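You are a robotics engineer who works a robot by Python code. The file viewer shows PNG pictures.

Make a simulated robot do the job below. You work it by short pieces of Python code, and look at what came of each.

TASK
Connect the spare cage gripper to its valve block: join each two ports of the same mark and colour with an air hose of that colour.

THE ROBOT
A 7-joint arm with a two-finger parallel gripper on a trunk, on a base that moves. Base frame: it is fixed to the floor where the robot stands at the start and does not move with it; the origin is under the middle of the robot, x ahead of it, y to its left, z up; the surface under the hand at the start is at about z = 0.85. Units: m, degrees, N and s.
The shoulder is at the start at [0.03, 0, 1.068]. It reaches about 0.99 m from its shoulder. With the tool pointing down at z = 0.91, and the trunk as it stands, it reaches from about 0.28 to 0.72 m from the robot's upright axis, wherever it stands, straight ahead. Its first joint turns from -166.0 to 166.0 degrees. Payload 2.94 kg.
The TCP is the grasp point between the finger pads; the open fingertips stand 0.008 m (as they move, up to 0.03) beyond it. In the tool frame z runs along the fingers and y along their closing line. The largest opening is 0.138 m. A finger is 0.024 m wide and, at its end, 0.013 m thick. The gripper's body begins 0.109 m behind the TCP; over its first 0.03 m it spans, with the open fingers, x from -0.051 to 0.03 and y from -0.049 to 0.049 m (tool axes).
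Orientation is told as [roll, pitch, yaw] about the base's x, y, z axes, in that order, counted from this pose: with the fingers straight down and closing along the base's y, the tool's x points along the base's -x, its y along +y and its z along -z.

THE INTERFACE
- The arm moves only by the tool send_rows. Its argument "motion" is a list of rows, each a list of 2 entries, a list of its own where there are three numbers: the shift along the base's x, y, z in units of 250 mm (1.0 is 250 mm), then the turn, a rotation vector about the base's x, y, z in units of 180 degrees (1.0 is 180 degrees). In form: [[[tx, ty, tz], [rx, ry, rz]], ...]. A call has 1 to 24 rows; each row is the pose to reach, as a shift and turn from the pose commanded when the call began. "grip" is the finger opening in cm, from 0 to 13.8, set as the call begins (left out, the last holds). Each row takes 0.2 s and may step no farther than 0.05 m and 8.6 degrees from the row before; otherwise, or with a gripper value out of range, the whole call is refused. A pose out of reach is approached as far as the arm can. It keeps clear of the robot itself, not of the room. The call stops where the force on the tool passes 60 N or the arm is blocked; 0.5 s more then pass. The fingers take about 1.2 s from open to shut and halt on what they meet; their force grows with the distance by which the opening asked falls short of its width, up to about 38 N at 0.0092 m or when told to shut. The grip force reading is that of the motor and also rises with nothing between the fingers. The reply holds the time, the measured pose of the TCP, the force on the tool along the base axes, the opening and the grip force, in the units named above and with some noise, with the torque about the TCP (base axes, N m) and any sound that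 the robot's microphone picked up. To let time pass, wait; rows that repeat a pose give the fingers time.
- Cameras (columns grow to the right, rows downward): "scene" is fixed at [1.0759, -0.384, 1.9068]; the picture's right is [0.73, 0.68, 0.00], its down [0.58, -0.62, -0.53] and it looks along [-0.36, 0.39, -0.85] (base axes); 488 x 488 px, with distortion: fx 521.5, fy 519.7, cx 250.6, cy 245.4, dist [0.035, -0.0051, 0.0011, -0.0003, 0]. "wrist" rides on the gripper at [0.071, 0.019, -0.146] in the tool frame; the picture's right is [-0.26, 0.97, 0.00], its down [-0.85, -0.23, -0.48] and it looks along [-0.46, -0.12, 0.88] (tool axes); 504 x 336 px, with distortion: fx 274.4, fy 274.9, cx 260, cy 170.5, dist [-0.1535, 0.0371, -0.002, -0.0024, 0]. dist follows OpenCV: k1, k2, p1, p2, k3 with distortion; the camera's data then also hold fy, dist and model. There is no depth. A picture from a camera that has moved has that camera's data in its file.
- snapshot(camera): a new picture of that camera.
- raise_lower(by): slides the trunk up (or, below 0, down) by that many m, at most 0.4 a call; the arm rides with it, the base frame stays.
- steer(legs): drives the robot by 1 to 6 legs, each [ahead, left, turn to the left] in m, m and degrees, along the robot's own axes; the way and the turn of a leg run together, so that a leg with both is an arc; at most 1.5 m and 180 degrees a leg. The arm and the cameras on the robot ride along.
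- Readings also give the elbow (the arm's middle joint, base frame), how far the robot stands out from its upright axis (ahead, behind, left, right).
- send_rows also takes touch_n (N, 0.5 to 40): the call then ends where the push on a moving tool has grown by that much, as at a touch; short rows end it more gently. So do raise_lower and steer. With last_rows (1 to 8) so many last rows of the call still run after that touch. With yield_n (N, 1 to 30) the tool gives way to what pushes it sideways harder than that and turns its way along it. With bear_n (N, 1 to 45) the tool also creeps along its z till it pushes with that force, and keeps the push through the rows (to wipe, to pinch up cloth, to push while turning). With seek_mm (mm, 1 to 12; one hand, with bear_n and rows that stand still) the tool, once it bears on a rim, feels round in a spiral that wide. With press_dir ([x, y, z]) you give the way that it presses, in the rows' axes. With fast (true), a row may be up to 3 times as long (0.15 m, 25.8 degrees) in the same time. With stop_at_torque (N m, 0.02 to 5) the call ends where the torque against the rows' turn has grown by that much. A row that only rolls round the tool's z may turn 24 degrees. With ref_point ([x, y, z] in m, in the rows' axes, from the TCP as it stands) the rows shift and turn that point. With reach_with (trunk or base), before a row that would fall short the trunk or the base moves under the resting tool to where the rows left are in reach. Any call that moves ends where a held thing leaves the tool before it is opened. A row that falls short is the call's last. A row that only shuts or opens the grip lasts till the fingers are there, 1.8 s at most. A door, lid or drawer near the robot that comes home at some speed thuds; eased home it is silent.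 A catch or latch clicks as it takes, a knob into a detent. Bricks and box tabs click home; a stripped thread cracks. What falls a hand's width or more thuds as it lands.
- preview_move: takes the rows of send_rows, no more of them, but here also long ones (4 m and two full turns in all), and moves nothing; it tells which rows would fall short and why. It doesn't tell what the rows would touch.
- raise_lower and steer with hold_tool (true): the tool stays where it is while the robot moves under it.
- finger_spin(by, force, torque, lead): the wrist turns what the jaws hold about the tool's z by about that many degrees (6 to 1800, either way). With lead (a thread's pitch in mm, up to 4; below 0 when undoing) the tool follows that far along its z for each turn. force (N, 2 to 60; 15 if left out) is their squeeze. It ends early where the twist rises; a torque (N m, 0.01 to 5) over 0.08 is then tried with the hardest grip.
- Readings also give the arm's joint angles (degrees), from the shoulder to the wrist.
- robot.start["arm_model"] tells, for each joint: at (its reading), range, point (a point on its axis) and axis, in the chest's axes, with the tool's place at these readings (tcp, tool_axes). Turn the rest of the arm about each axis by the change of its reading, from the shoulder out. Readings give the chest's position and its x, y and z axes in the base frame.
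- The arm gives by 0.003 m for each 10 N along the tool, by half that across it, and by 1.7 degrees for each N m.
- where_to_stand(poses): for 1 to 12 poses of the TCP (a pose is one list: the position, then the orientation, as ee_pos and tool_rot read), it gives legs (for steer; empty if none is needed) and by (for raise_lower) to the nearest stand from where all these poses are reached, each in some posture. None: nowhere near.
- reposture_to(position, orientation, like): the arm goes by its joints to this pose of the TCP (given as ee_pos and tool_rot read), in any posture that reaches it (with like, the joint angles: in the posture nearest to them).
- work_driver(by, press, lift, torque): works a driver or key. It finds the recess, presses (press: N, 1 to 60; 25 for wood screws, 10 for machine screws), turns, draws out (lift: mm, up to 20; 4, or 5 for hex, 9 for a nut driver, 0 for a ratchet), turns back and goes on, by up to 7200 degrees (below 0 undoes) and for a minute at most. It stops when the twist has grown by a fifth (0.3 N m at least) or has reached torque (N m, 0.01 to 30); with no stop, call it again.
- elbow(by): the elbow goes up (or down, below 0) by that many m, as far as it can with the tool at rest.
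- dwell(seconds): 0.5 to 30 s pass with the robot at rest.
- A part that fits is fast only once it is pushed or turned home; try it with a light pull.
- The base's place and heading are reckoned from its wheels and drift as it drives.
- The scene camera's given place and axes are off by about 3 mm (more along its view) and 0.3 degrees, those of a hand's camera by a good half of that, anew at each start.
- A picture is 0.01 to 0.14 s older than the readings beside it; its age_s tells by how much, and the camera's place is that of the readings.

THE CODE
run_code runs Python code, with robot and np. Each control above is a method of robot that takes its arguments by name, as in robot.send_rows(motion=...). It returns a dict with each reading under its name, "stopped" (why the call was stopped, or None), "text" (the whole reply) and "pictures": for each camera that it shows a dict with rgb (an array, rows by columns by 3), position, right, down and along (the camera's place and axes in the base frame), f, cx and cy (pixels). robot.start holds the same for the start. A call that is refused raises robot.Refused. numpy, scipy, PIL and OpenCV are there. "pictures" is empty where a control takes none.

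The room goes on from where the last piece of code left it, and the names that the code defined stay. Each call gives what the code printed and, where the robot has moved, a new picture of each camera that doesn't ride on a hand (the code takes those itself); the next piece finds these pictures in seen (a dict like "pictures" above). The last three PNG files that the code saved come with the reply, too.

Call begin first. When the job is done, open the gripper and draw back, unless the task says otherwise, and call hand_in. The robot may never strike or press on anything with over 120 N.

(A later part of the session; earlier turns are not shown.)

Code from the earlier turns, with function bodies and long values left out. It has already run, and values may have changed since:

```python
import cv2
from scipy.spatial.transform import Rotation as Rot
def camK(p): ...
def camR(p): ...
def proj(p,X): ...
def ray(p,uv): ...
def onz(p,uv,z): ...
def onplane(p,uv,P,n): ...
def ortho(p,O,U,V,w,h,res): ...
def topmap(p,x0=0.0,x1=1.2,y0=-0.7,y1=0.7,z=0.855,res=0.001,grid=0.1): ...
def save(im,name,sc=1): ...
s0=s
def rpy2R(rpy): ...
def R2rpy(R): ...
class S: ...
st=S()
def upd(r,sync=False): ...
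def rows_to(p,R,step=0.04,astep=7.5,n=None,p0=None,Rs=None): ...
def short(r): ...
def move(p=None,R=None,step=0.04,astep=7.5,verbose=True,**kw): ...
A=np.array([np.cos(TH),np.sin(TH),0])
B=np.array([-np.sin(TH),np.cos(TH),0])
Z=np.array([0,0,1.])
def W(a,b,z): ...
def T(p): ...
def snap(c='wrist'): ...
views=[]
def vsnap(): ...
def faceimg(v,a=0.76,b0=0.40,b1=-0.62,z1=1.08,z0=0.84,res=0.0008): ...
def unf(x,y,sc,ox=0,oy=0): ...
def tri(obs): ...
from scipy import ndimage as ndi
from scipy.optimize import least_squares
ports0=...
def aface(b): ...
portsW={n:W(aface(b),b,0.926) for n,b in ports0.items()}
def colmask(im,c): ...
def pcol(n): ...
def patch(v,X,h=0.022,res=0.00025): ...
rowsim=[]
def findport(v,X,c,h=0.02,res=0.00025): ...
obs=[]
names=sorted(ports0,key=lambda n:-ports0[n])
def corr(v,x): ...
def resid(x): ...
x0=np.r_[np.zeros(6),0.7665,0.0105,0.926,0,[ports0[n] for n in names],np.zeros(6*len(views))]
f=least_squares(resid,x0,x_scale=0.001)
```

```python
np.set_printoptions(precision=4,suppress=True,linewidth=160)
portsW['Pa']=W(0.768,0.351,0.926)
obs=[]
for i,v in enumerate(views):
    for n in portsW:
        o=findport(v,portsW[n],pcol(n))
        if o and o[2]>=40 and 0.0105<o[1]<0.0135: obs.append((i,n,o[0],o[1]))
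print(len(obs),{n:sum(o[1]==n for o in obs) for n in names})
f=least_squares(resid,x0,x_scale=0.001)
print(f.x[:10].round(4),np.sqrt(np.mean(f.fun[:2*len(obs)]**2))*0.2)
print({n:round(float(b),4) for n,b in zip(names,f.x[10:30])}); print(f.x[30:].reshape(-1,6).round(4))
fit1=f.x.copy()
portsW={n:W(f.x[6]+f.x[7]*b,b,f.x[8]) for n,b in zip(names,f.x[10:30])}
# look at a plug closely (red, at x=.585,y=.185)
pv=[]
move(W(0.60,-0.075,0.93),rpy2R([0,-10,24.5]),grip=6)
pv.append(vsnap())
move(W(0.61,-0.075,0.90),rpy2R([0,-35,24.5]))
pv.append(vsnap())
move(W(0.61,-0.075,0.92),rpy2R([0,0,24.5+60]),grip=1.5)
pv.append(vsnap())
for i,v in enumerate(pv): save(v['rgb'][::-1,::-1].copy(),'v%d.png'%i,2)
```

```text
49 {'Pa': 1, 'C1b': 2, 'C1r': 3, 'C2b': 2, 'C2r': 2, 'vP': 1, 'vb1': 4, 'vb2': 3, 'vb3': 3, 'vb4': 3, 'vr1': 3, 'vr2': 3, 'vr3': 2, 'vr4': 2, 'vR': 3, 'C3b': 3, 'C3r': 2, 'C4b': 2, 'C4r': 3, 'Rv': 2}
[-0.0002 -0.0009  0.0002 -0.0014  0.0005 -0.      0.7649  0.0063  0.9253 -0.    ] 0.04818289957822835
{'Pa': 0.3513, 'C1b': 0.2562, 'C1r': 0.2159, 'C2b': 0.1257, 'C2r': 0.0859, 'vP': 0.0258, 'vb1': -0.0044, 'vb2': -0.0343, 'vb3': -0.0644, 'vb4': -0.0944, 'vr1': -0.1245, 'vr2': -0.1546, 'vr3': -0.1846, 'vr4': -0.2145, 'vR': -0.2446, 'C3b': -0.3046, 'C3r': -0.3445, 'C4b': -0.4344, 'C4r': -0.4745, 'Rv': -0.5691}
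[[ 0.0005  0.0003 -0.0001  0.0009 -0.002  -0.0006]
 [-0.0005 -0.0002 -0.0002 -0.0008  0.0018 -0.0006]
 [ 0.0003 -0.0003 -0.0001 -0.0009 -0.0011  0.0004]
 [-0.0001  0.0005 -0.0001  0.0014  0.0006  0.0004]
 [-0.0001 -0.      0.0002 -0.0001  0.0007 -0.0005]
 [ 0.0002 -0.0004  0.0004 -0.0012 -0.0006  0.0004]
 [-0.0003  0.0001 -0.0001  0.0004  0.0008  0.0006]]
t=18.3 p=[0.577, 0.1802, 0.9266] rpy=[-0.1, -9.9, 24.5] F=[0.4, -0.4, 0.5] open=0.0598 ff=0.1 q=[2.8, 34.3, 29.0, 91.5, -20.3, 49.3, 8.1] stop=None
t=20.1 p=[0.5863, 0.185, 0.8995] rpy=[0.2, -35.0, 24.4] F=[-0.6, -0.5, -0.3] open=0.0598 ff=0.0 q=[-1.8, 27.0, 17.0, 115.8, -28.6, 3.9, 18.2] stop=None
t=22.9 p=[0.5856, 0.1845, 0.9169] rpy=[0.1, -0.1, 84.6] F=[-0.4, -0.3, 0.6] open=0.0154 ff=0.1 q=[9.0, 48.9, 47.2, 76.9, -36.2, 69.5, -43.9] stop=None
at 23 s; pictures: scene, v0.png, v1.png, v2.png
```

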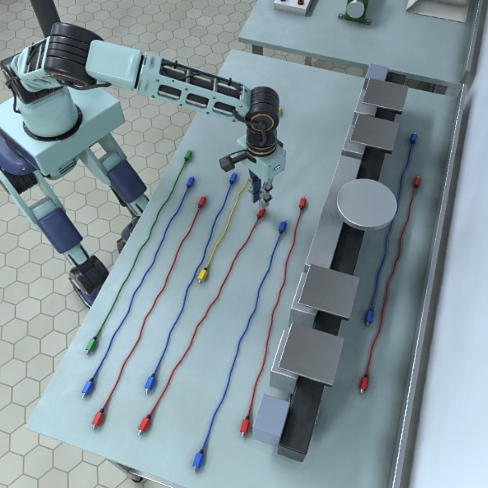

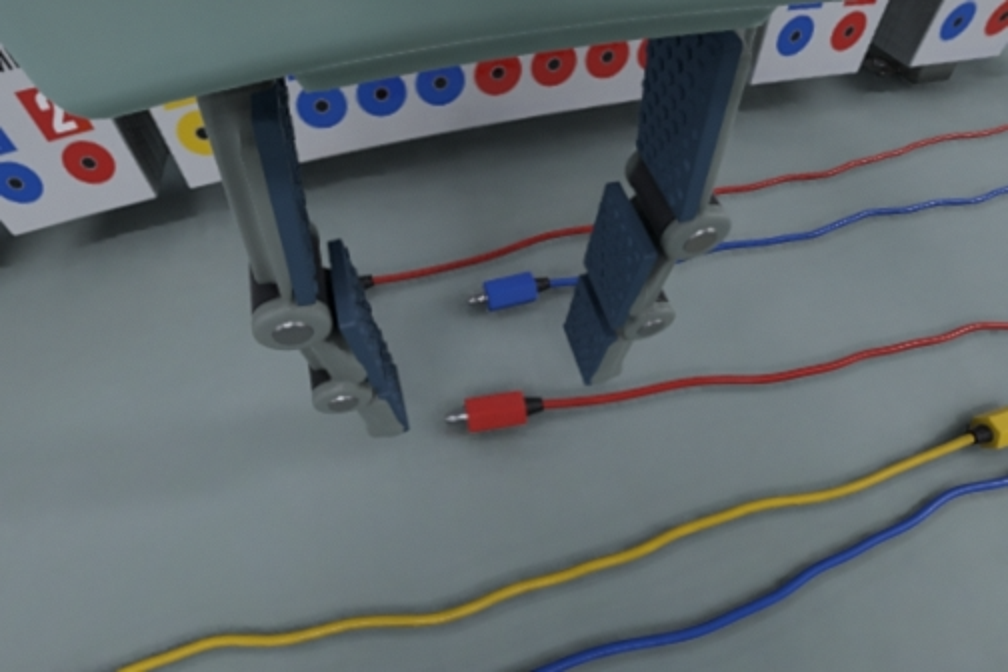

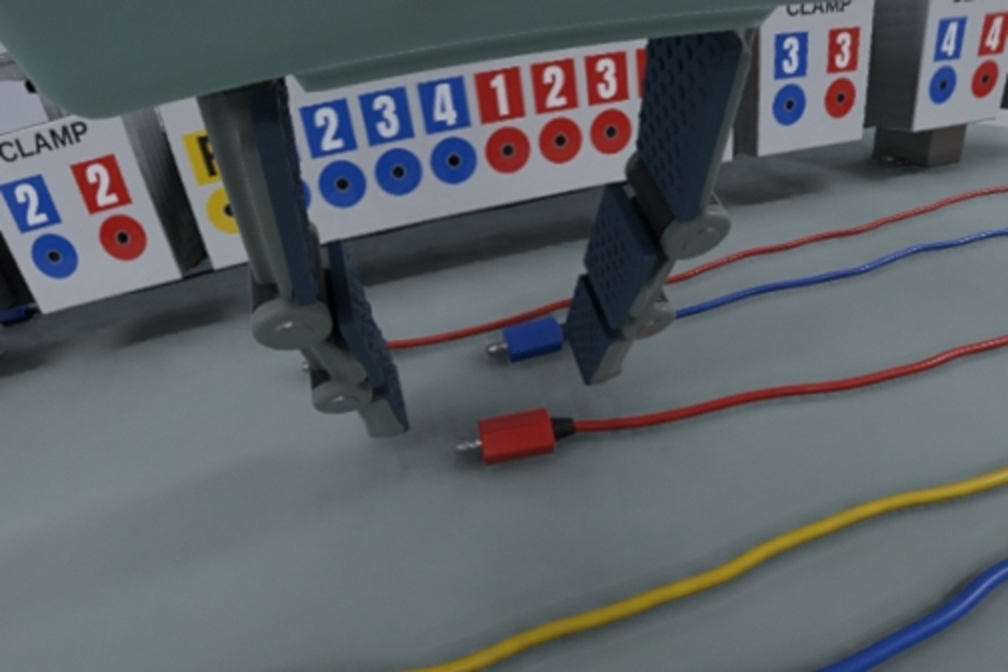

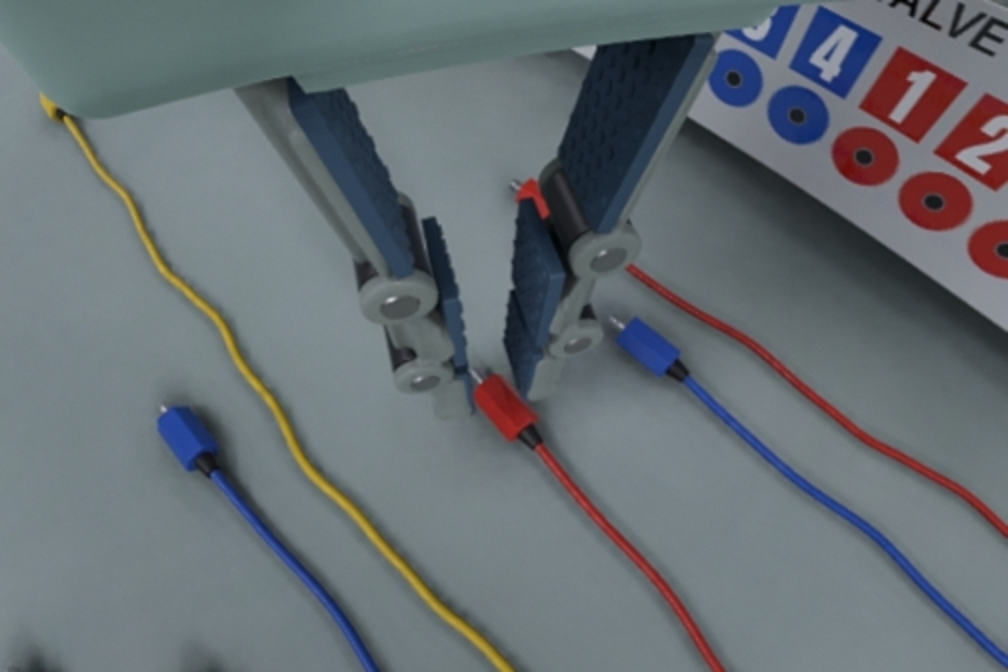

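```python
CAM=fit1[:6].copy()
def crop(v,X,h=40,sc=6,flip=True):
    uv=proj(v,X)[0]; 
    M=np.array([[1/sc,0,uv[0]-h],[0,1/sc,uv[1]-h]])
    if flip: M=np.array([[-1/sc,0,uv[0]+h],[0,-1/sc,uv[1]+h]])
    im=cv2.warpAffine(v['rgb'],M,(2*h*sc,2*h*sc),flags=cv2.INTER_CUBIC|cv2.WARP_INVERSE_MAP)
    return im,M
Xp=onz(pv[0],unf(497,411,2),0.857)[0]; print(T(Xp))
cs=[crop(v,Xp,40,6) for v in pv]
save(np.hstack([c[0] for c in cs]),'a.png')
```

```text
[ 0.6167 -0.0814  0.857 ]
at 23 s; pictures: a.png
```

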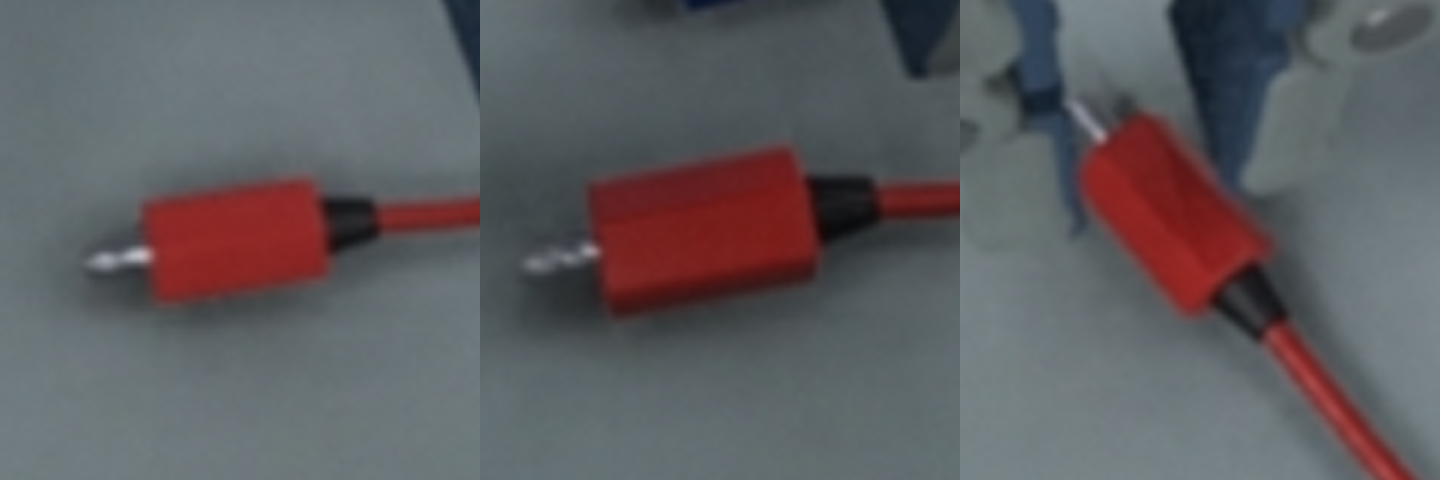

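```python
def cuv(i,x,y): return cs[i][1]@np.array([x-480*i,y,1])
pvc=[corr(v,CAM) for v in pv]
for n,pts in dict(tip=[(84,263),(520,266),(1062,97)],bootend=[(377,216),(878,199),(1275,330)],rear=[(322,226),(808,211),(1232,276)],front=[(150,255),(600,250),(1122,150)]).items():
    X,e=tri([(pvc[i],cuv(i,*pts[i])) for i in range(3)]); print(n,T(X),e)
Xc=tri([(pvc[i],cuv(i,*p_)) for i,p_ in enumerate([(236,241),(704,231),(1177,213)])])[0]
for i in range(3): print(np.linalg.norm(pvc[i]['position']-Xc)/274.4/6*1000,'mm/px')
# rig geometry
vc=[corr(v,CAM+fit1[30:].reshape(-1,6)[i]) for i,v in enumerate(views)]
def sc_(x,y): return ((x+0.5)/3-0.5,(y+0.5)/3-0.5)
for n,obs_ in dict(
 plate4_fr=[(vc[0],unf(580,135,2)),(vc[6],unf(1106,578,1.5,756,504)),(s0,sc_(835,1100))],
 plate4_br=[(vc[0],unf(531,87,2)),(s0,sc_(997,1155))],
 block4_tr=[(vc[0],unf(583,197,2)),(vc[6],unf(1117,638,1.5,756,504)),(s0,sc_(812,1112))],
 vent_tr=[(vc[0],unf(727,171,2)),(vc[6],unf(1258,612,1.5,756,504)),(s0,sc_(760,1275))],
 beam_br=[(vc[0],unf(668,130,2)),(s0,sc_(920,1362))],
 valve_tl=[(vc[2],unf(590,194,2)),(vc[4],unf(1010,158,1.5,756))],
 valve_bl=[(vc[2],unf(591,308,2)),(vc[4],unf(1042,277,1.5,756))],
 disc=[(vc[1],unf(368,114,2)),(s0,sc_(1100,608))],
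 ).items():
    X,e=tri(obs_); print(n,T(X),e)
def tmap(p,a0=0.25,a1=1.12,b0=-0.8,b1=0.55,z=0.857,res=0.001,grid=0.1):
    im=ortho(p,W(a1,b1,z),-B,-A,b1-b0,a1-a0,res).copy()
    for x in np.arange(np.ceil(a0/grid)*grid,a1,grid):
        r_=int(round((a1-x)/res)); cv2.putText(im,'%.2f'%x,(2,r_+4),0,0.45,(255,255,0),1)
        for y in np.arange(np.ceil(b0/grid)*grid,b1,grid):
            c=int(round((b1-y)/res)); cv2.drawMarker(im,(c,r_),(0,0,0),0,6,1)
    for y in np.arange(np.ceil(b0/grid)*grid,b1,grid):
        c=int(round((b1-y)/res)); cv2.putText(im,'%.2f'%y,(c-16,14),0,0.45,(255,255,0),1)
    return im
save(tmap(s0),'a.png')
```

```text
tip [ 0.6154 -0.0583  0.8614] [1.59, 1.43, 2.26]
bootend [ 0.6125 -0.0992  0.8594] [1.28, 0.83, 1.84]
rear [ 0.6133 -0.091   0.86  ] [1.82, 1.07, 2.64]
front [ 0.6163 -0.0678  0.8591] [1.41, 0.25, 1.52]
0.1385504451625931 mm/px
0.11409652917298849 mm/px
0.1312549946554142 mm/px
plate4_fr [ 0.7707 -0.4975  1.0261] [0.39, 0.97, 0.42]
plate4_br [ 0.8669 -0.4985  1.0267] [0.04, 0.03]
block4_tr [ 0.7584 -0.4961  0.9902] [1.51, 1.73, 0.36]
vent_tr [ 0.7578 -0.5958  0.99  ] [1.1, 1.51, 0.34]
beam_br [ 0.8562 -0.6087  0.9793] [0.33, 0.31]
valve_tl [0.7741 0.0444 0.9851] [0.25, 0.31]
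valve_bl [0.7653 0.0442 0.8968] [0.03, 0.04]
disc [ 0.8436 -0.1096  1.038 ] [0.42, 0.26]
at 23 s; pictures: a.png
```

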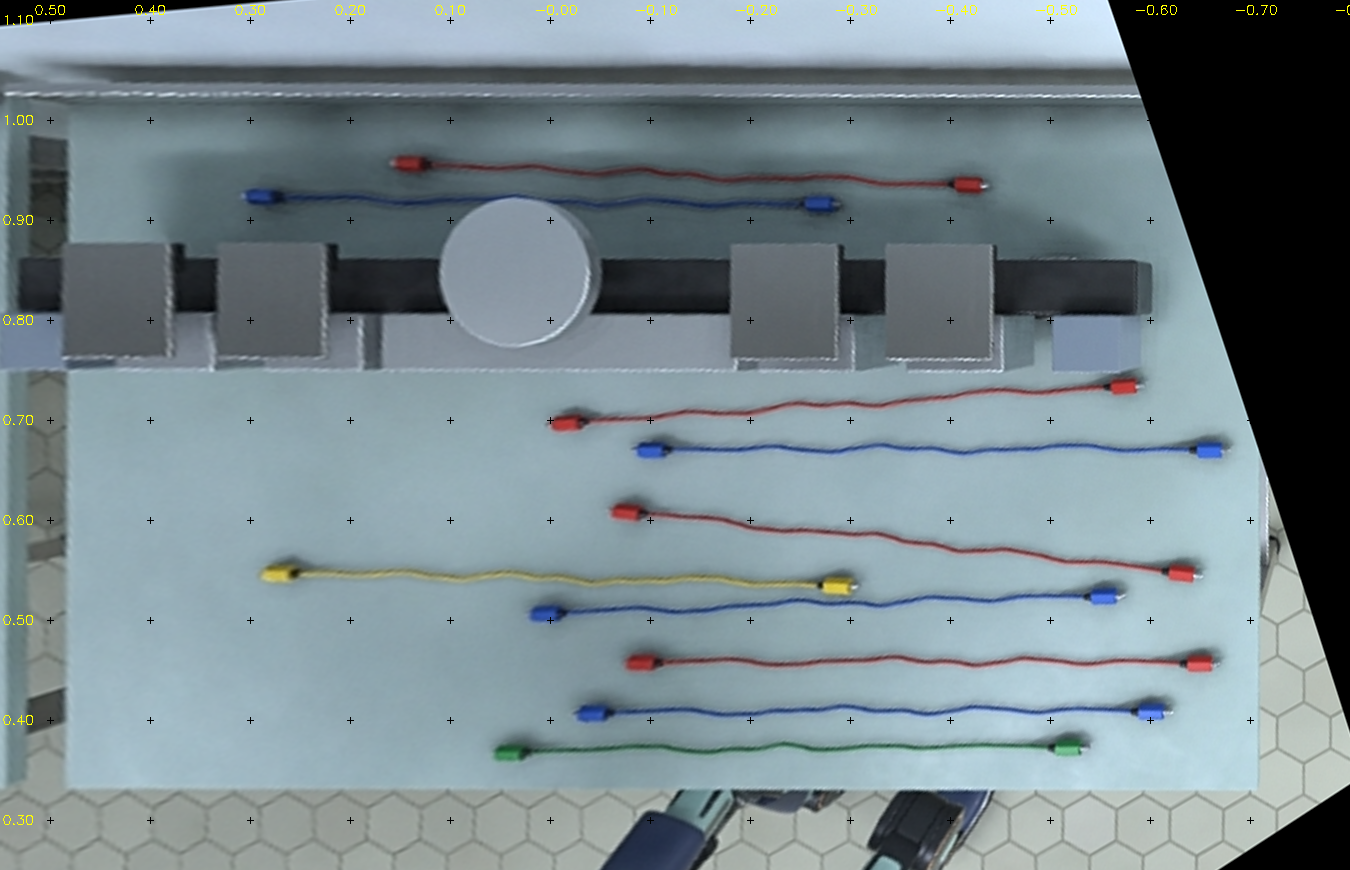

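```python
# wrist camera in the tool frame
Rs=np.mean([camR(v)@v['tR'] for v in views[3:]+pv],0); print(Rs)
u_,s_,vt_=np.linalg.svd(Rs); Rct=u_@vt_
print(np.mean([v['tR'].T@(v['position']-v['tp']) for v in views[3:]+pv],0))
def toolcam(v):
    w=dict(v); w['position']=np.array([0.071,0.019,-0.146]); w['right'],w['down'],w['along']=Rct; return corr(w,CAM)
def gridim(im,u0,v0,du,dv,res,step=0.005):
    im=im.copy(); h,w=im.shape[:2]
    for k in range(-100,100):
        c=(k*step-u0)*du/res; r_=(k*step-v0)*dv/res
        if 0<=c<w and k%2==0: cv2.putText(im,'%d'%round(k*step*1000),(int(c)-8,12),0,0.4,(255,255,0),1)
        if 0<=r_<h and k%2==0: cv2.putText(im,'%d'%round(k*step*1000),(0,int(r_)+4),0,0.4,(255,255,0),1)
        for j in range(-100,100):
            r2=(j*step-v0)*dv/res
            if 0<=c<w and 0<=r2<h: cv2.circle(im,(int(round(c)),int(round(r2))),1,(255,255,0),-1)
    return im
ims=[]
for v in (pv[2],pv[0]):
    ims.append(gridim(ortho(toolcam(v),[0.012,0.05,-0.06],[0,-1,0],[0,0,1],0.1,0.105,0.00015),0.05,-0.06,-1,1,0.00015))
save(np.hstack(ims),'a.png')
```

```text
[[-0.2611  0.9653 -0.0004]
 [-0.8491 -0.2299 -0.4756]
 [-0.4592 -0.1238  0.8797]]
[ 0.0708  0.0195 -0.1455]
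at 23 s; pictures: a.png
```

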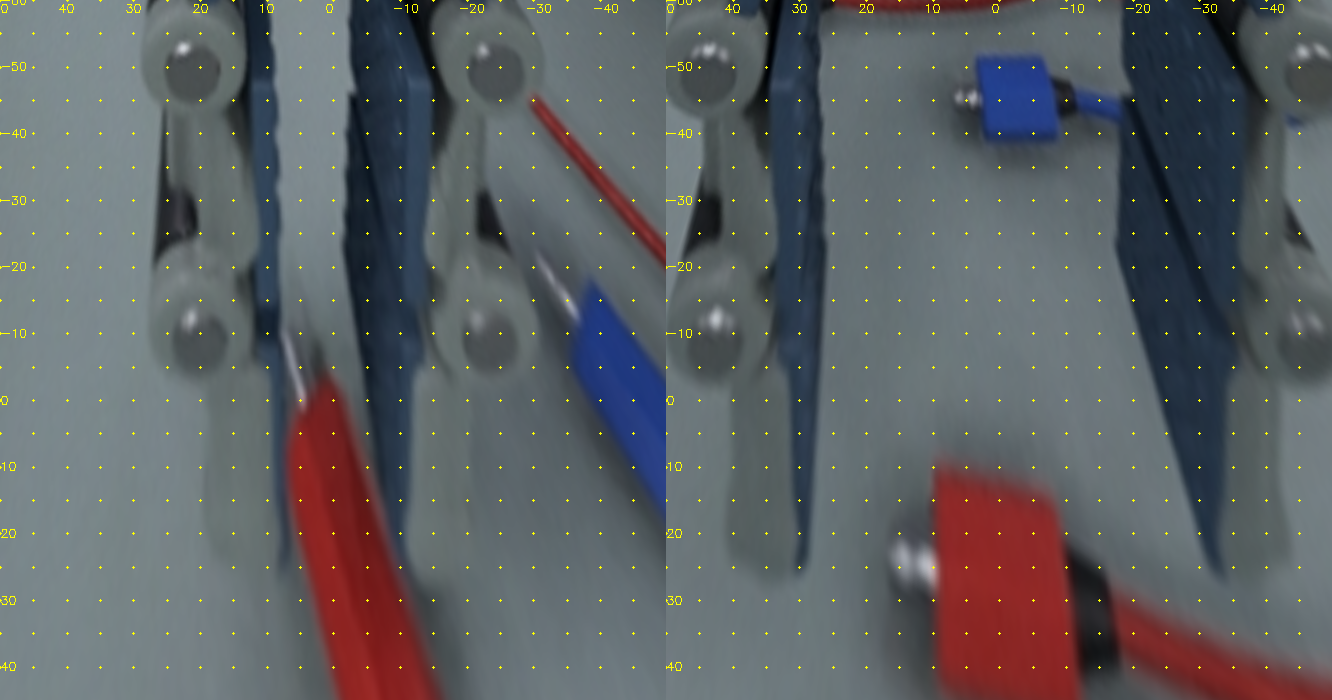

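```python
TH0=np.radians(24.5)-fit1[7]
portsW0={n:p_.copy() for n,p_ in portsW.items()}
reg=S(); reg.th=TH0; reg.O=np.zeros(3)
def setframe():
    global A,B
    A=np.array([np.cos(reg.th),np.sin(reg.th),0]); B=np.array([-np.sin(reg.th),np.cos(reg.th),0])
def W(a,b=None,z=None):
    if b is None: a,b,z=a
    return reg.O+a*A+b*B+z*Z
def T(p): p=np.array(p)-reg.O; return np.stack([p@A,p@B,p@Z],-1)
setframe()
PORT={n:T(p_) for n,p_ in portsW0.items()}
AF=float(np.mean([p_[0] for p_ in PORT.values()])); ZP=float(fit1[8])
print(AF,ZP,{n:round(float(p_[1]),4) for n,p_ in PORT.items()})
def scenecam(s):
    # scene picture in today's odometry frame
    Rz=Rot.from_euler('z',reg.th-TH0).as_matrix(); w=dict(s)
    w['position']=reg.O+Rz@s['position']
    for k in ('right','down','along'): w[k]=Rz@s[k]
    return w
PHI=20
def RT(yaw,phi=None,roll=0): return rpy2R([roll,-(PHI if phi is None else phi),np.degrees(reg.th)+yaw])
move(W(0.60,0.12,0.95),RT(90),grip=1.6)
move(W(0.60,0.12,0.897))
robot.dwell(seconds=0.5)
p_=st.p.copy()
r=upd(robot.send_rows(motion=rows_to(p_-Z*0.024,st.R,step=0.001),touch_n=2.0)); print(r['text'])
r=upd(robot.dwell(seconds=0.5),True); print(short(r))
move(st.p+Z*0.03)
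```

```text
0.7648734360554618 0.925345790737481 {'Pa': 0.3561, 'C1b': 0.261, 'C1r': 0.2208, 'C2b': 0.1305, 'C2r': 0.0907, 'vP': 0.0306, 'vb1': 0.0004, 'vb2': -0.0294, 'vb3': -0.0596, 'vb4': -0.0895, 'vr1': -0.1197, 'vr2': -0.1498, 'vr3': -0.1798, 'vr4': -0.2097, 'vR': -0.2398, 'C3b': -0.2998, 'C3r': -0.3397, 'C4b': -0.4296, 'C4r': -0.4697, 'Rv': -0.5643}
t=24.9 p=[0.4976, 0.3553, 0.9485] rpy=[0.1, -19.9, 114.2] F=[-0.5, 1.2, -0.1] open=0.0154 ff=0.1 q=[7.0, 53.6, 63.0, 79.2, -29.5, 65.6, -62.7] stop=None
t=25.7 p=[0.4981, 0.3557, 0.8947] rpy=[0.3, -20.0, 114.0] F=[-0.5, 0.6, -0.5] open=0.0156 ff=0.1 q=[6.8, 57.6, 61.0, 82.2, -32.8, 60.1, -62.2] stop=None
Traceback (most recent call last):
  File "code13", line 28, in <module>
    r=upd(robot.send_rows(motion=rows_to(p_-Z*0.024,st.R,step=0.001),touch_n=2.0)); print(r['text'])
          ~~~~~~~~~~~~~~~^^^^^^^^^^^^^^^^^^^^^^^^^^^^^^^^^^^^^^^^^^^^^^^^^^^^^^^^
Refused: the rows must be a list of 1 to 24 entries
at 26 s; pictures: scene
```

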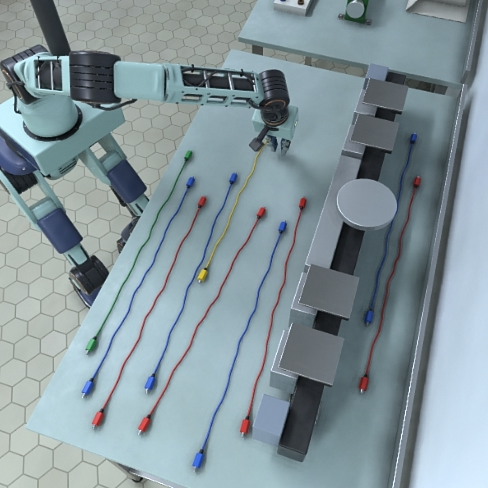

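```python
print(st.r['elbow'])
r=upd(robot.send_rows(motion=rows_to(p_-Z*0.024,st.R,n=20),touch_n=2.0)); print(r['text'])
r=upd(robot.dwell(seconds=0.5),True); print(short(r))
move(st.p+Z*0.03)
```

```text
[0.344, -0.0083, 1.2477]
time: 29.6
ee_pos: [0.4982, 0.3553, 0.8808]
tool_rot: [0.2, -19.9, 114.0]
force: [0.2, -0.3, 0.5]
torque: [0.02, -0.02, 0.03]
opening: 0.0153
finger_force: 0.1
joint angles: [6.4, 58.6, 60.0, 82.5, -33.4, 58.6, -62.2]
elbow: [0.3484, -0.0046, 1.2411]
joints allow a turn about the tool's z of: [280.0, -120.0]
trunk travel left (down, up): [-0.288, 0.165]
robot x, y, heading: [-0.0025, -0.0015, 0.1]
stands out: [0.591, 0.283, 0.383, 0.283]
chest position: [-0.0002, 0.0002, 1.0679]
chest axes: [[1.0, 0.0, 0.0], [0.0, 1.0, 0.0], [0.0, 0.0, 1.0]]
stopped in row 15: the force on the tool changed by as much as was asked; the commanded pose now lies on the row's line, as far along as the tool got
t=30.1 p=[0.4982, 0.3553, 0.8808] rpy=[0.2, -19.9, 114.0] F=[-0.4, 0.0, 0.3] open=0.0153 ff=0.0 q=[6.4, 58.6, 60.0, 82.5, -33.4, 58.7, -62.2] stop=None
t=30.8 p=[0.4986, 0.3537, 0.9105] rpy=[0.2, -19.9, 113.9] F=[0.3, 0.1, 0.1] open=0.0153 ff=0.1 q=[7.0, 56.2, 61.5, 81.7, -31.6, 61.4, -62.3] stop=None
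at 31 s; pictures: scene
```

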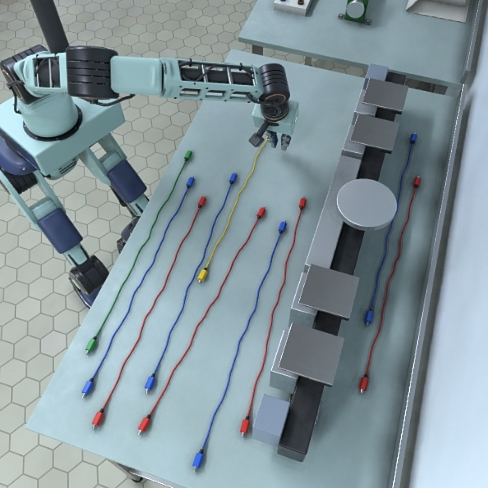

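```python
def delta(d,rv=(0,0,0),n=1,hold=0,**kw):
    rows=[[list(map(float,np.array(d)*(i/n)/0.25)),list(map(float,np.array(rv)*(i/n)/180))] for i in range(1,n+1)]
    rows+= [rows[-1]]*hold
    return upd(robot.send_rows(motion=rows,**kw),True)
def go(p=None,R=None,step=0.04,astep=7.5,verbose=False,**kw):
    # all moves are reckoned from the measured pose
    p=st.mp.copy() if p is None else np.array(p,float); R=st.mR.copy() if R is None else R
    st.p=st.mp.copy(); st.R=st.mR.copy()
    return move(p,R,step,astep,verbose,**kw)
def fine(p,R,tol=0.0004,atol=0.25,it=4):
    for k in range(it):
        d=p-st.mp; rv=Rot.from_matrix(R@st.mR.T).as_rotvec(degrees=True)
        if np.linalg.norm(d)<tol and np.linalg.norm(rv)<atol: break
        r=delta(d,rv,n=int(max(1,np.ceil(np.linalg.norm(d)/0.03),np.ceil(np.linalg.norm(rv)/7))),hold=1)
        if r['stopped']: print('!!',r['stopped']); break
    return p-st.mp
go(st.mp-Z*0.022,verbose=True)
r=delta(-Z*0.014,n=14,touch_n=5.0); print(short(r))
r=upd(robot.dwell(seconds=0.5),True); print(short(r))
go(st.mp+Z*0.06,grip=3.2)
s1=scenecam(s0)
print(T(onz(s1,sc_(908,610),0.858)))
Xp=onz(s1,sc_(908,610),0.858)[0]
Rg=RT(90)
go(Xp-Rg[:,2]*0.022+Z*0.05,Rg,verbose=True)
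v=vsnap(); save(v['rgb'][::-1,::-1].copy(),'a.png',2)
```

```text
t=31.3 p=[0.4983, 0.3559, 0.8893] rpy=[0.2, -19.9, 114.1] F=[0.3, -1.0, 0.3] open=0.0156 ff=0.1 q=[6.6, 57.8, 60.1, 82.4, -32.5, 59.3, -62.5] stop=None
t=34.2 p=[0.4983, 0.3561, 0.8819] rpy=[0.1, -19.9, 114.2] F=[-0.2, -0.2, 0.1] open=0.0152 ff=0.1 q=[6.4, 58.2, 59.6, 82.7, -32.8, 58.4, -62.6] stop=stopped in row 12: the force on the tool changed by as much as was asked; the commanded pose now lies on the row's line, as far along as the tool got
t=34.7 p=[0.4983, 0.3561, 0.8819] rpy=[0.1, -19.9, 114.2] F=[-0.1, -0.3, -0.2] open=0.0152 ff=0.0 q=[6.4, 58.2, 59.6, 82.7, -32.8, 58.4, -62.5] stop=None
[[ 0.6981 -0.0144  0.858 ]]
t=37.0 p=[0.6454, 0.2649, 0.929] rpy=[0.3, -20.2, 114.1] F=[0.0, 0.3, -0.1] open=0.0323 ff=0.0 q=[1.5, 68.6, 56.8, 40.5, -31.2, 84.8, -84.1] stop=None
at 37 s; pictures: scene, a.png
```

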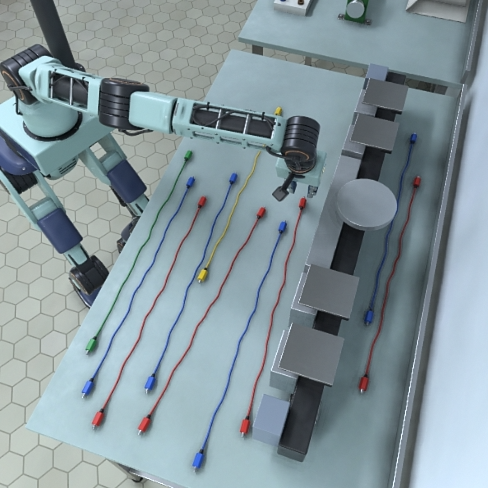

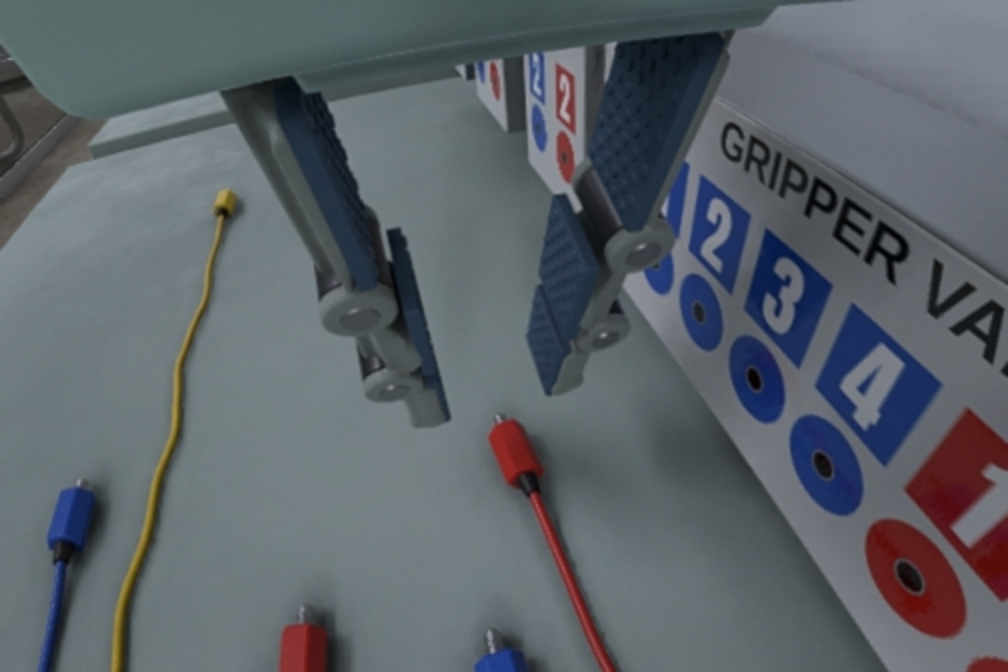

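```python
PL=0.024; PRAD=0.008
def hexverts(c,d,roll,L=None,Rr=None,up=Z):
    L=PL if L is None else L; Rr=PRAD if Rr is None else Rr
    s=np.cross(up,d); s/=np.linalg.norm(s); u=np.cross(d,s)
    an=roll+np.arange(6)*np.pi/3; ring=Rr*(np.cos(an)[:,None]*s+np.sin(an)[:,None]*u)
    return np.vstack([c+d*L/2+ring,c-d*L/2+ring])
def cscore(im,c):
    im=im.astype(np.float32); r,g,b=im[...,0],im[...,1],im[...,2]
    if c=='r': return r-g
    if c=='b': return b-(r*0.3+g*0.7)
    if c=='g': return g-(r+b)/2
    if c=='y': return (r+g)/2-b
def edgepts(v,verts,m,rng=4.0,thr=None):
    uv=proj(v,verts); hull=cv2.convexHull(uv.astype(np.float32),returnPoints=False).ravel(); cen=uv.mean(0)
    out=[]; ts=np.arange(-rng,rng+0.01,0.25)
    for i,j in zip(hull,np.roll(hull,-1)):
        e=uv[j]-uv[i]; L=np.linalg.norm(e)
        if L<2: continue
        n=np.array([e[1],-e[0]])/L
        if n@(uv[i]-cen)<0: n=-n
        for t in np.arange(1.0,L-0.5,1.0)/L:
            q=uv[i]+t*e; P=q+ts[:,None]*n
            pr=ndi.map_coordinates(m,[P[:,1],P[:,0]],order=1,mode='nearest')
            g=-np.gradient(ndi.gaussian_filter1d(pr,2))*4; k=g.argmax()
            if k<2 or k>len(ts)-3: continue
            lo=pr[min(k+8,len(pr)-1)]; hi=pr[max(k-8,0)]
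            if g[k]<(thr or 6) or lo>0.5*hi: continue
            dk=0.5*(g[k-1]-g[k+1])/(g[k-1]-2*g[k]+g[k+1]-1e-9)
            out.append((i,j,q+(ts[k]+dk*0.25)*n,n))
    return out
def edgeres(v,verts,E):
    uv=proj(v,verts); I=np.array([e[0] for e in E]); J=np.array([e[1] for e in E]); Q=np.array([e[2] for e in E])
    e=uv[J]-uv[I]; e/=np.linalg.norm(e,axis=1)[:,None]; w=Q-uv[I]
    return w[:,0]*e[:,1]-w[:,1]*e[:,0]
def fitmodel(vs,model,x0,sig,c,iters=(6,4,3,2.5),mask=None):
    x=np.array(x0,float); x0=x.copy(); sig=np.array(sig,float); ms=[cscore(v['rgb'],c) for v in vs]
    for rng in iters:
        Es=[edgepts(v,model(x),m,rng) for v,m in zip(vs,ms)]
        fun=lambda y:np.concatenate([edgeres(v,model(x0+y*sig),E)/0.5 for v,E in zip(vs,Es) if len(E)]+[y*1.5])
        f=least_squares(fun,(x-x0)/sig,loss='soft_l1',f_scale=1.0,diff_step=None); x=x0+f.x*sig
    n=sum(len(E) for E in Es)
    return x,np.sqrt(np.mean(f.fun[:n]**2))*0.5,n
def drawplug(v,verts,h=36,sc=6,tip=0.010):
    cen=verts.mean(0); im,M=crop(v,cen,h,sc); im=im.copy()
    def px(X): 
        uv=proj(v,X); return ((uv-M[:,2])/np.diag(M[:,:2])).round().astype(int)
    P=px(verts); hull=cv2.convexHull(P.astype(np.int32)); cv2.polylines(im,[hull],True,(255,255,255),1)
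    f_=verts[:6].mean(0); d=f_-cen; d/=np.linalg.norm(d)
    for q in px([f_+d*tip,cen-d*(PL/2+0.008)]): cv2.drawMarker(im,tuple(map(int,q)),(0,255,0),0,10,1)
    return im
def yawdir(y,pitch=0): return np.array([np.cos(y)*np.cos(pitch),np.sin(y)*np.cos(pitch),np.sin(pitch)])
mdl=lambda x:hexverts(x[:3],yawdir(x[3]),x[4],x[5],x[6])
vc_=corr(v,CAM)
X0=onz(vc_,unf(515,453,2),0.857)[0]
x,e,n=fitmodel([vc_],mdl,[*X0,reg.th+np.pi/2,0,0.024,0.008],[0.003,0.003,0.0005,0.2,0.05,0.002,0.001],'r'); print(T(x[:3]),np.degrees(x[3]-reg.th),x[4:],e,n)
ims=[drawplug(vc_,mdl(x))]
for w in pvc[:2]:
    X0=onz(w,proj(w,Xc)[0],0.857)[0]
    x2,e,n=fitmodel([w],mdl,[*X0,reg.th+np.pi/2-0.1,0,0.024,0.008],[0.003,0.003,0.0005,0.2,0.05,0.002,0.001],'r'); print(T(x2[:3]),np.degrees(x2[3]-reg.th),x2[4:],e,n)
    ims.append(drawplug(w,mdl(x2)))
save(np.hstack(ims),'a.png')
```

```text
[ 0.7051 -0.0107  0.857 ] 93.07744758530397 [-0.0013  0.0185  0.0071] 0.40070668000950044 68
[ 0.6161 -0.0767  0.857 ] 83.98683243542764 [-0.0006  0.024   0.0079] 0.087065502694559 84
[ 0.6192 -0.076   0.857 ] 84.29717417932025 [-0.0015  0.0245  0.0069] 0.15428300335668746 101
at 37 s; pictures: a.png
```

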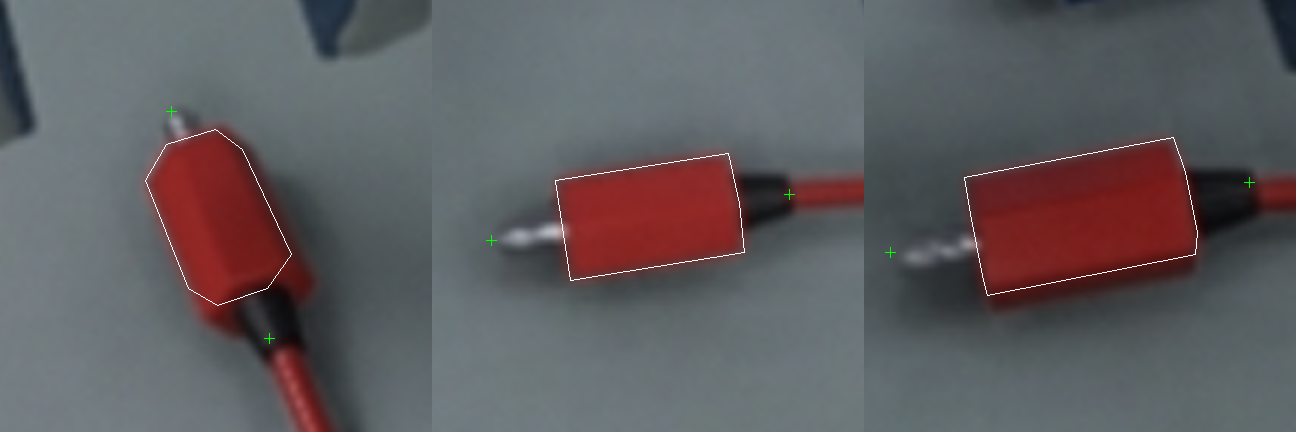

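```python
def cscore(im,c):
    im=im.astype(np.float32); r,g,b=im[...,0],im[...,1],im[...,2]; s=(r+g+b+25)/300
    if c=='r': return np.clip((r-g)/s,-10,120)
    if c=='b': return np.clip((b-(r*0.3+g*0.7))/s,0,100)
    if c=='g': return np.clip((g-(r+b)/2)/s,0,70)*1.4
    if c=='y': return np.clip(((r+g)/2-b)/s,-10,90)
ims=[]
X0=onz(vc_,unf(515,453,2),0.857)[0]
for w,X0,y0 in [(vc_,X0,0.05)]+[(w,onz(w,proj(w,Xc)[0],0.857)[0],-0.1) for w in pvc]:
    x2,e,n=fitmodel([w],mdl,[*X0,reg.th+np.pi/2+y0,0,0.024,0.008],[0.003,0.003,0.0005,0.2,0.05,0.001,0.0005],'r'); print(T(x2[:3]),np.degrees(x2[3]-reg.th),x2[4:],e,n)
    ims.append(drawplug(w,mdl(x2),h=32,sc=5))
save(np.hstack(ims),'a.png')
```

```text
[ 0.7055 -0.0112  0.857 ] 93.35830430748409 [-0.001   0.0187  0.0072] 0.3796573059904565 67
[ 0.616  -0.0769  0.857 ] 84.15842558413223 [-0.0003  0.0245  0.0078] 0.3268777584890917 86
[ 0.6177 -0.0761  0.857 ] 84.21715752075573 [0.0015 0.0247 0.0075] 0.4558433085201851 108
[ 0.6162 -0.0733  0.857 ] 84.49902122193319 [0.0028 0.0232 0.0071] 0.33800168540586073 87
at 37 s; pictures: a.png
```

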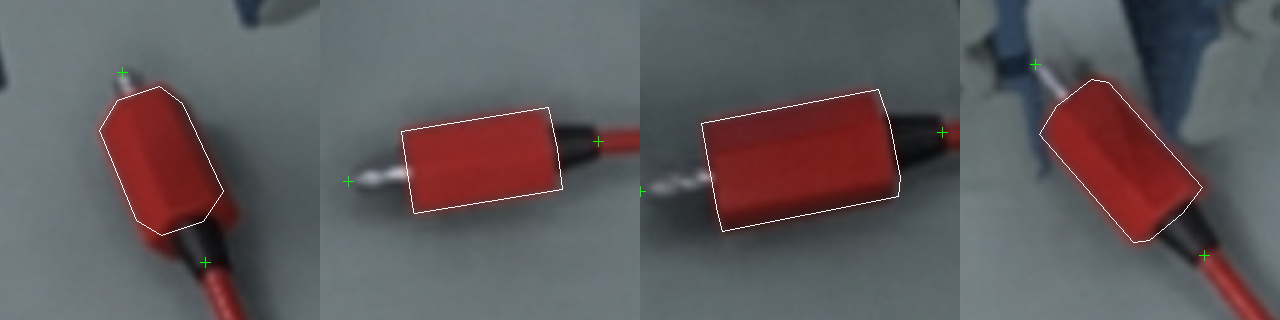

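```python
_edge0=edgepts
def edgepts(v,verts,m,rng=4.0,thr=None):
    E=_edge0(v,verts,m,rng,thr)
    c=verts.mean(0); d=verts[:6].mean(0)-c; L=np.linalg.norm(d); d/=L
    sc=v['f']/np.linalg.norm(c-v['position'])
    ax=np.r_[np.linspace(L,L+0.008,5),np.linspace(-L,-L-0.012,7)]; rad=np.r_[np.full(5,0.0028),np.full(7,0.0048)]*sc+1
    P=proj(v,c+ax[:,None]*d)
    toward=(v['position']-c)@d
    if toward<-0.03: P=P[5:]; rad=rad[5:]
    elif toward>0.03: P=P[:5]; rad=rad[:5]
    return [e for e in E if (np.linalg.norm(P-e[2],axis=1)>rad).all()]
x2,e,n=fitmodel(pvc,mdl,[*W(0.613,-0.074,0.860),reg.th+np.pi/2-0.1,0,0.024,0.008],[0.003,0.003,0.003,0.2,0.05,0.001,0.0005],'r'); print(T(x2[:3]),np.degrees(x2[3]-reg.th),x2[4:],e,n)
ims=[drawplug(w,mdl(x2),h=32,sc=5) for w in pvc]
X0=onz(vc_,unf(516,455,2),x2[2])[0]
x,e,n=fitmodel([vc_],mdl,[*X0,reg.th+np.pi/2+0.05,0,0.024,0.008],[0.003,0.003,0.0002,0.2,0.05,0.0003,0.0002],'r'); print(T(x[:3]),np.degrees(x[3]-reg.th),x[4:],e,n)
ims.append(drawplug(vc_,mdl(x),h=32,sc=5))
save(np.hstack(ims),'a.png')
```

```text
[ 0.6154 -0.0751  0.859 ] 84.75043027807637 [-0.0016  0.0237  0.0074] 0.5545442718340762 223
[ 0.7055 -0.0151  0.859 ] 94.37217769435583 [0.0118 0.0237 0.0072] 0.22803006666693265 74
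at 37 s; pictures: a.png
```

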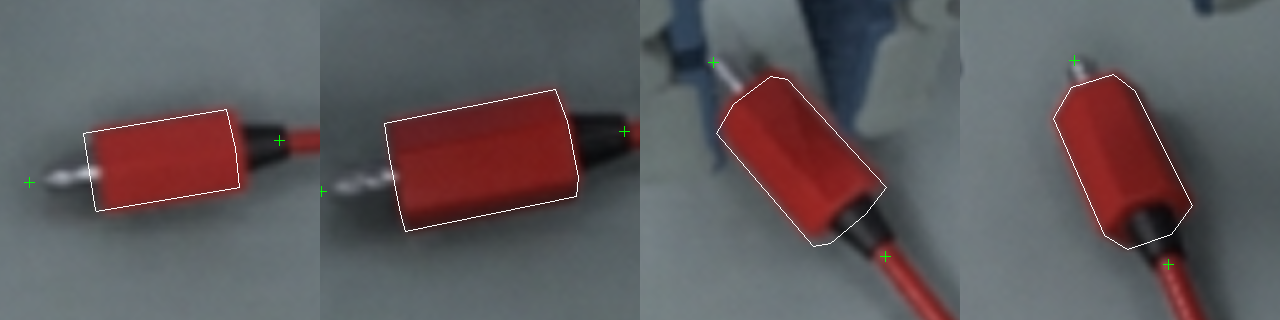

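```python
PRAD=0.0075; PL=0.024; TIP=0.009; ZAX=0.8585; PHI=15; ZG=0.882; UG=0.0095
def Ryaw(y,phi=None): return rpy2R([0,-(PHI if phi is None else phi),np.degrees(y)])
def grasp_pose(c,y):
    p=np.array(c)-yawdir(y)*UG; p[2]=ZG; return p,Ryaw(y)
def fit_table_plug(v,X0,y0,c):
    w=corr(v,CAM); m=lambda x:hexverts(x[:3],yawdir(x[3]),x[4])
    x,e,n=fitmodel([w],m,[X0[0],X0[1],ZAX,y0,0],[0.004,0.004,0.0001,0.25,0.1],c,iters=(8,6,4,3,2.5))
    return x,e,n,drawplug(w,m(x),h=40,sc=4,tip=TIP)
p_,R_=grasp_pose(x[:3],x[3])
go(p_+Z*0.022,R_,verbose=True)
v=vsnap(); x,e,n,im1=fit_table_plug(v,x[:3],x[3],'r'); print(T(x[:3]),np.degrees(x[3]-reg.th),x[4],e,n)
save(np.hstack([cv2.resize(v['rgb'][::-1,::-1],(480,320)),im1]),'a.png')
```

```text
t=38.2 p=[0.6529, 0.2654, 0.9038] rpy=[0.0, -15.5, 118.3] F=[0.2, -0.1, -0.6] open=0.0323 ff=0.1 q=[-2.6, 71.0, 54.1, 36.0, -34.7, 85.9, -88.3] stop=None
[ 0.7047 -0.0143  0.8585] 94.80544894661614 0.21904064137701906 0.4826845049177768 79
at 39 s; pictures: scene, a.png
```

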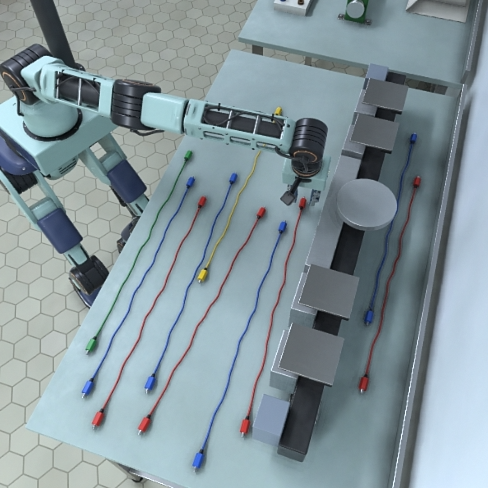

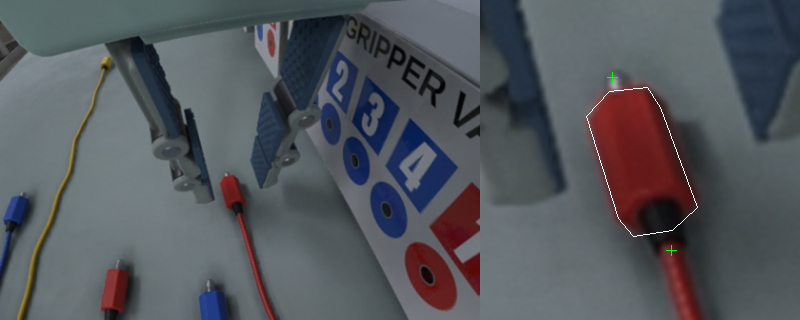

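```python
p_,R_=grasp_pose(x[:3],x[3])
fine(p_+Z*0.010,R_,tol=0.0006,atol=0.4,it=2)
print(fine(p_,R_,it=3),short(st.r))
va=vsnap()
r=delta([0,0,0],grip=0); print(short(r))
vb=vsnap(); print(short(st.r))
go(st.mp+Z*0.06,verbose=True)
vd=vsnap(); print(short(st.r))
def handcrop(v,h=50,sc=4): return crop(toolcam(v),[-0.003,0,0.025],h,sc)[0]
save(np.hstack([handcrop(w) for w in (va,vb,vd)]),'a.png')
```

```text
[-0.0003 -0.0002  0.0004] t=41.7 p=[0.6538, 0.267, 0.8816] rpy=[0.0, -14.9, 119.1] F=[0.8, 0.0, 1.6] open=0.0323 ff=0.5 q=[-2.7, 72.3, 53.2, 37.1, -35.1, 83.9, -89.0] stop=None
t=43.0 p=[0.6538, 0.2645, 0.8818] rpy=[0.0, -14.4, 119.2] F=[1.1, 0.0, 0.3] open=0.0161 ff=37.7 q=[-2.6, 71.9, 53.0, 37.9, -35.3, 83.4, -88.7] stop=None
t=43.5 p=[0.6538, 0.2646, 0.8819] rpy=[0.0, -14.4, 119.2] F=[0.3, 0.1, -0.1] open=0.0161 ff=38.1 q=[-2.6, 71.9, 53.1, 37.9, -35.3, 83.4, -88.7] stop=None
t=44.4 p=[0.6535, 0.2647, 0.9409] rpy=[0.0, -14.5, 119.2] F=[0.2, 0.1, -0.7] open=0.0161 ff=37.9 q=[-5.1, 69.2, 53.0, 30.9, -33.8, 90.8, -89.5] stop=None
t=44.9 p=[0.6532, 0.2649, 0.9409] rpy=[0.0, -14.7, 119.1] F=[-1.3, 0.3, -0.1] open=0.0161 ff=37.5 q=[-5.0, 69.3, 53.2, 30.9, -33.7, 90.8, -89.6] stop=None
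at 45 s; pictures: scene, a.png
```

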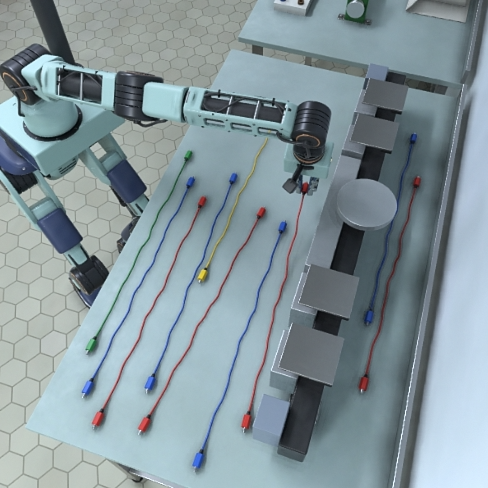

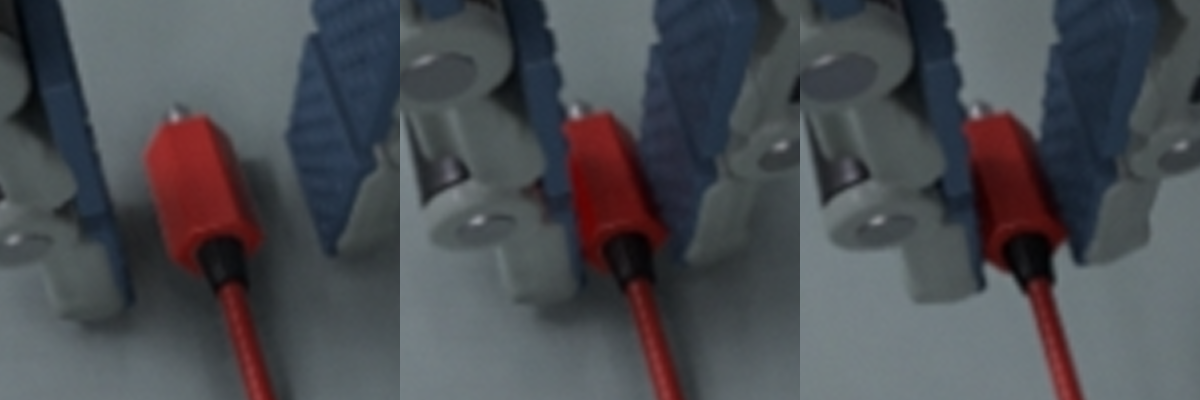

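```python
PRAD=0.008
def handaxes(phi=None):
    R=rpy2R([0,-(PHI if phi is None else phi),0]); return R.T@np.array([1.,0,0]),R.T@np.array([0,1.,0]),R.T@Z
FW,LF,UP=handaxes()
def hmodel(x):  # x: fwd, left, up, yaw, pitch, roll in the level hand frame
    c=x[0]*FW+x[1]*LF+x[2]*UP; d=np.cos(x[4])*(np.cos(x[3])*FW+np.sin(x[3])*LF)+np.sin(x[4])*UP
    return hexverts(c,d,x[5],up=UP)
def hmodel_free(x): 
    c=x[0]*FW+x[1]*LF+x[2]*UP; d=np.cos(x[4])*(np.cos(x[3])*FW+np.sin(x[3])*LF)+np.sin(x[4])*UP
    return hexverts(c,d,x[5],x[6],x[7],up=UP)
ims=[]
for w in (va,vb,vd):
    tc=toolcam(w)
    xh,e,n=fitmodel([tc],hmodel_free,[0.011,-0.001,-0.0233,0,0,0,0.024,0.008],[0.003,0.002,0.0003,0.03,0.03,0.1,0.001,0.0005],'r',iters=(5,4,3,2.5))
    print(xh,e,n); ims.append(drawplug(tc,hmodel_free(xh),h=32,sc=7,tip=TIP))
save(np.hstack(ims),'a.png')
```

```text
[ 0.0101  0.0001 -0.0233 -0.004  -0.0123  0.1421  0.0241  0.0073] 0.5330333242034169 84
[ 0.0105 -0.0018 -0.0233 -0.031  -0.0202 -0.1064  0.0258  0.0065] 0.7656604060588228 81
[ 0.0107 -0.002  -0.0233 -0.0256 -0.0111 -0.1089  0.0259  0.0061] 0.7681678347568319 80
at 45 s; pictures: a.png
```

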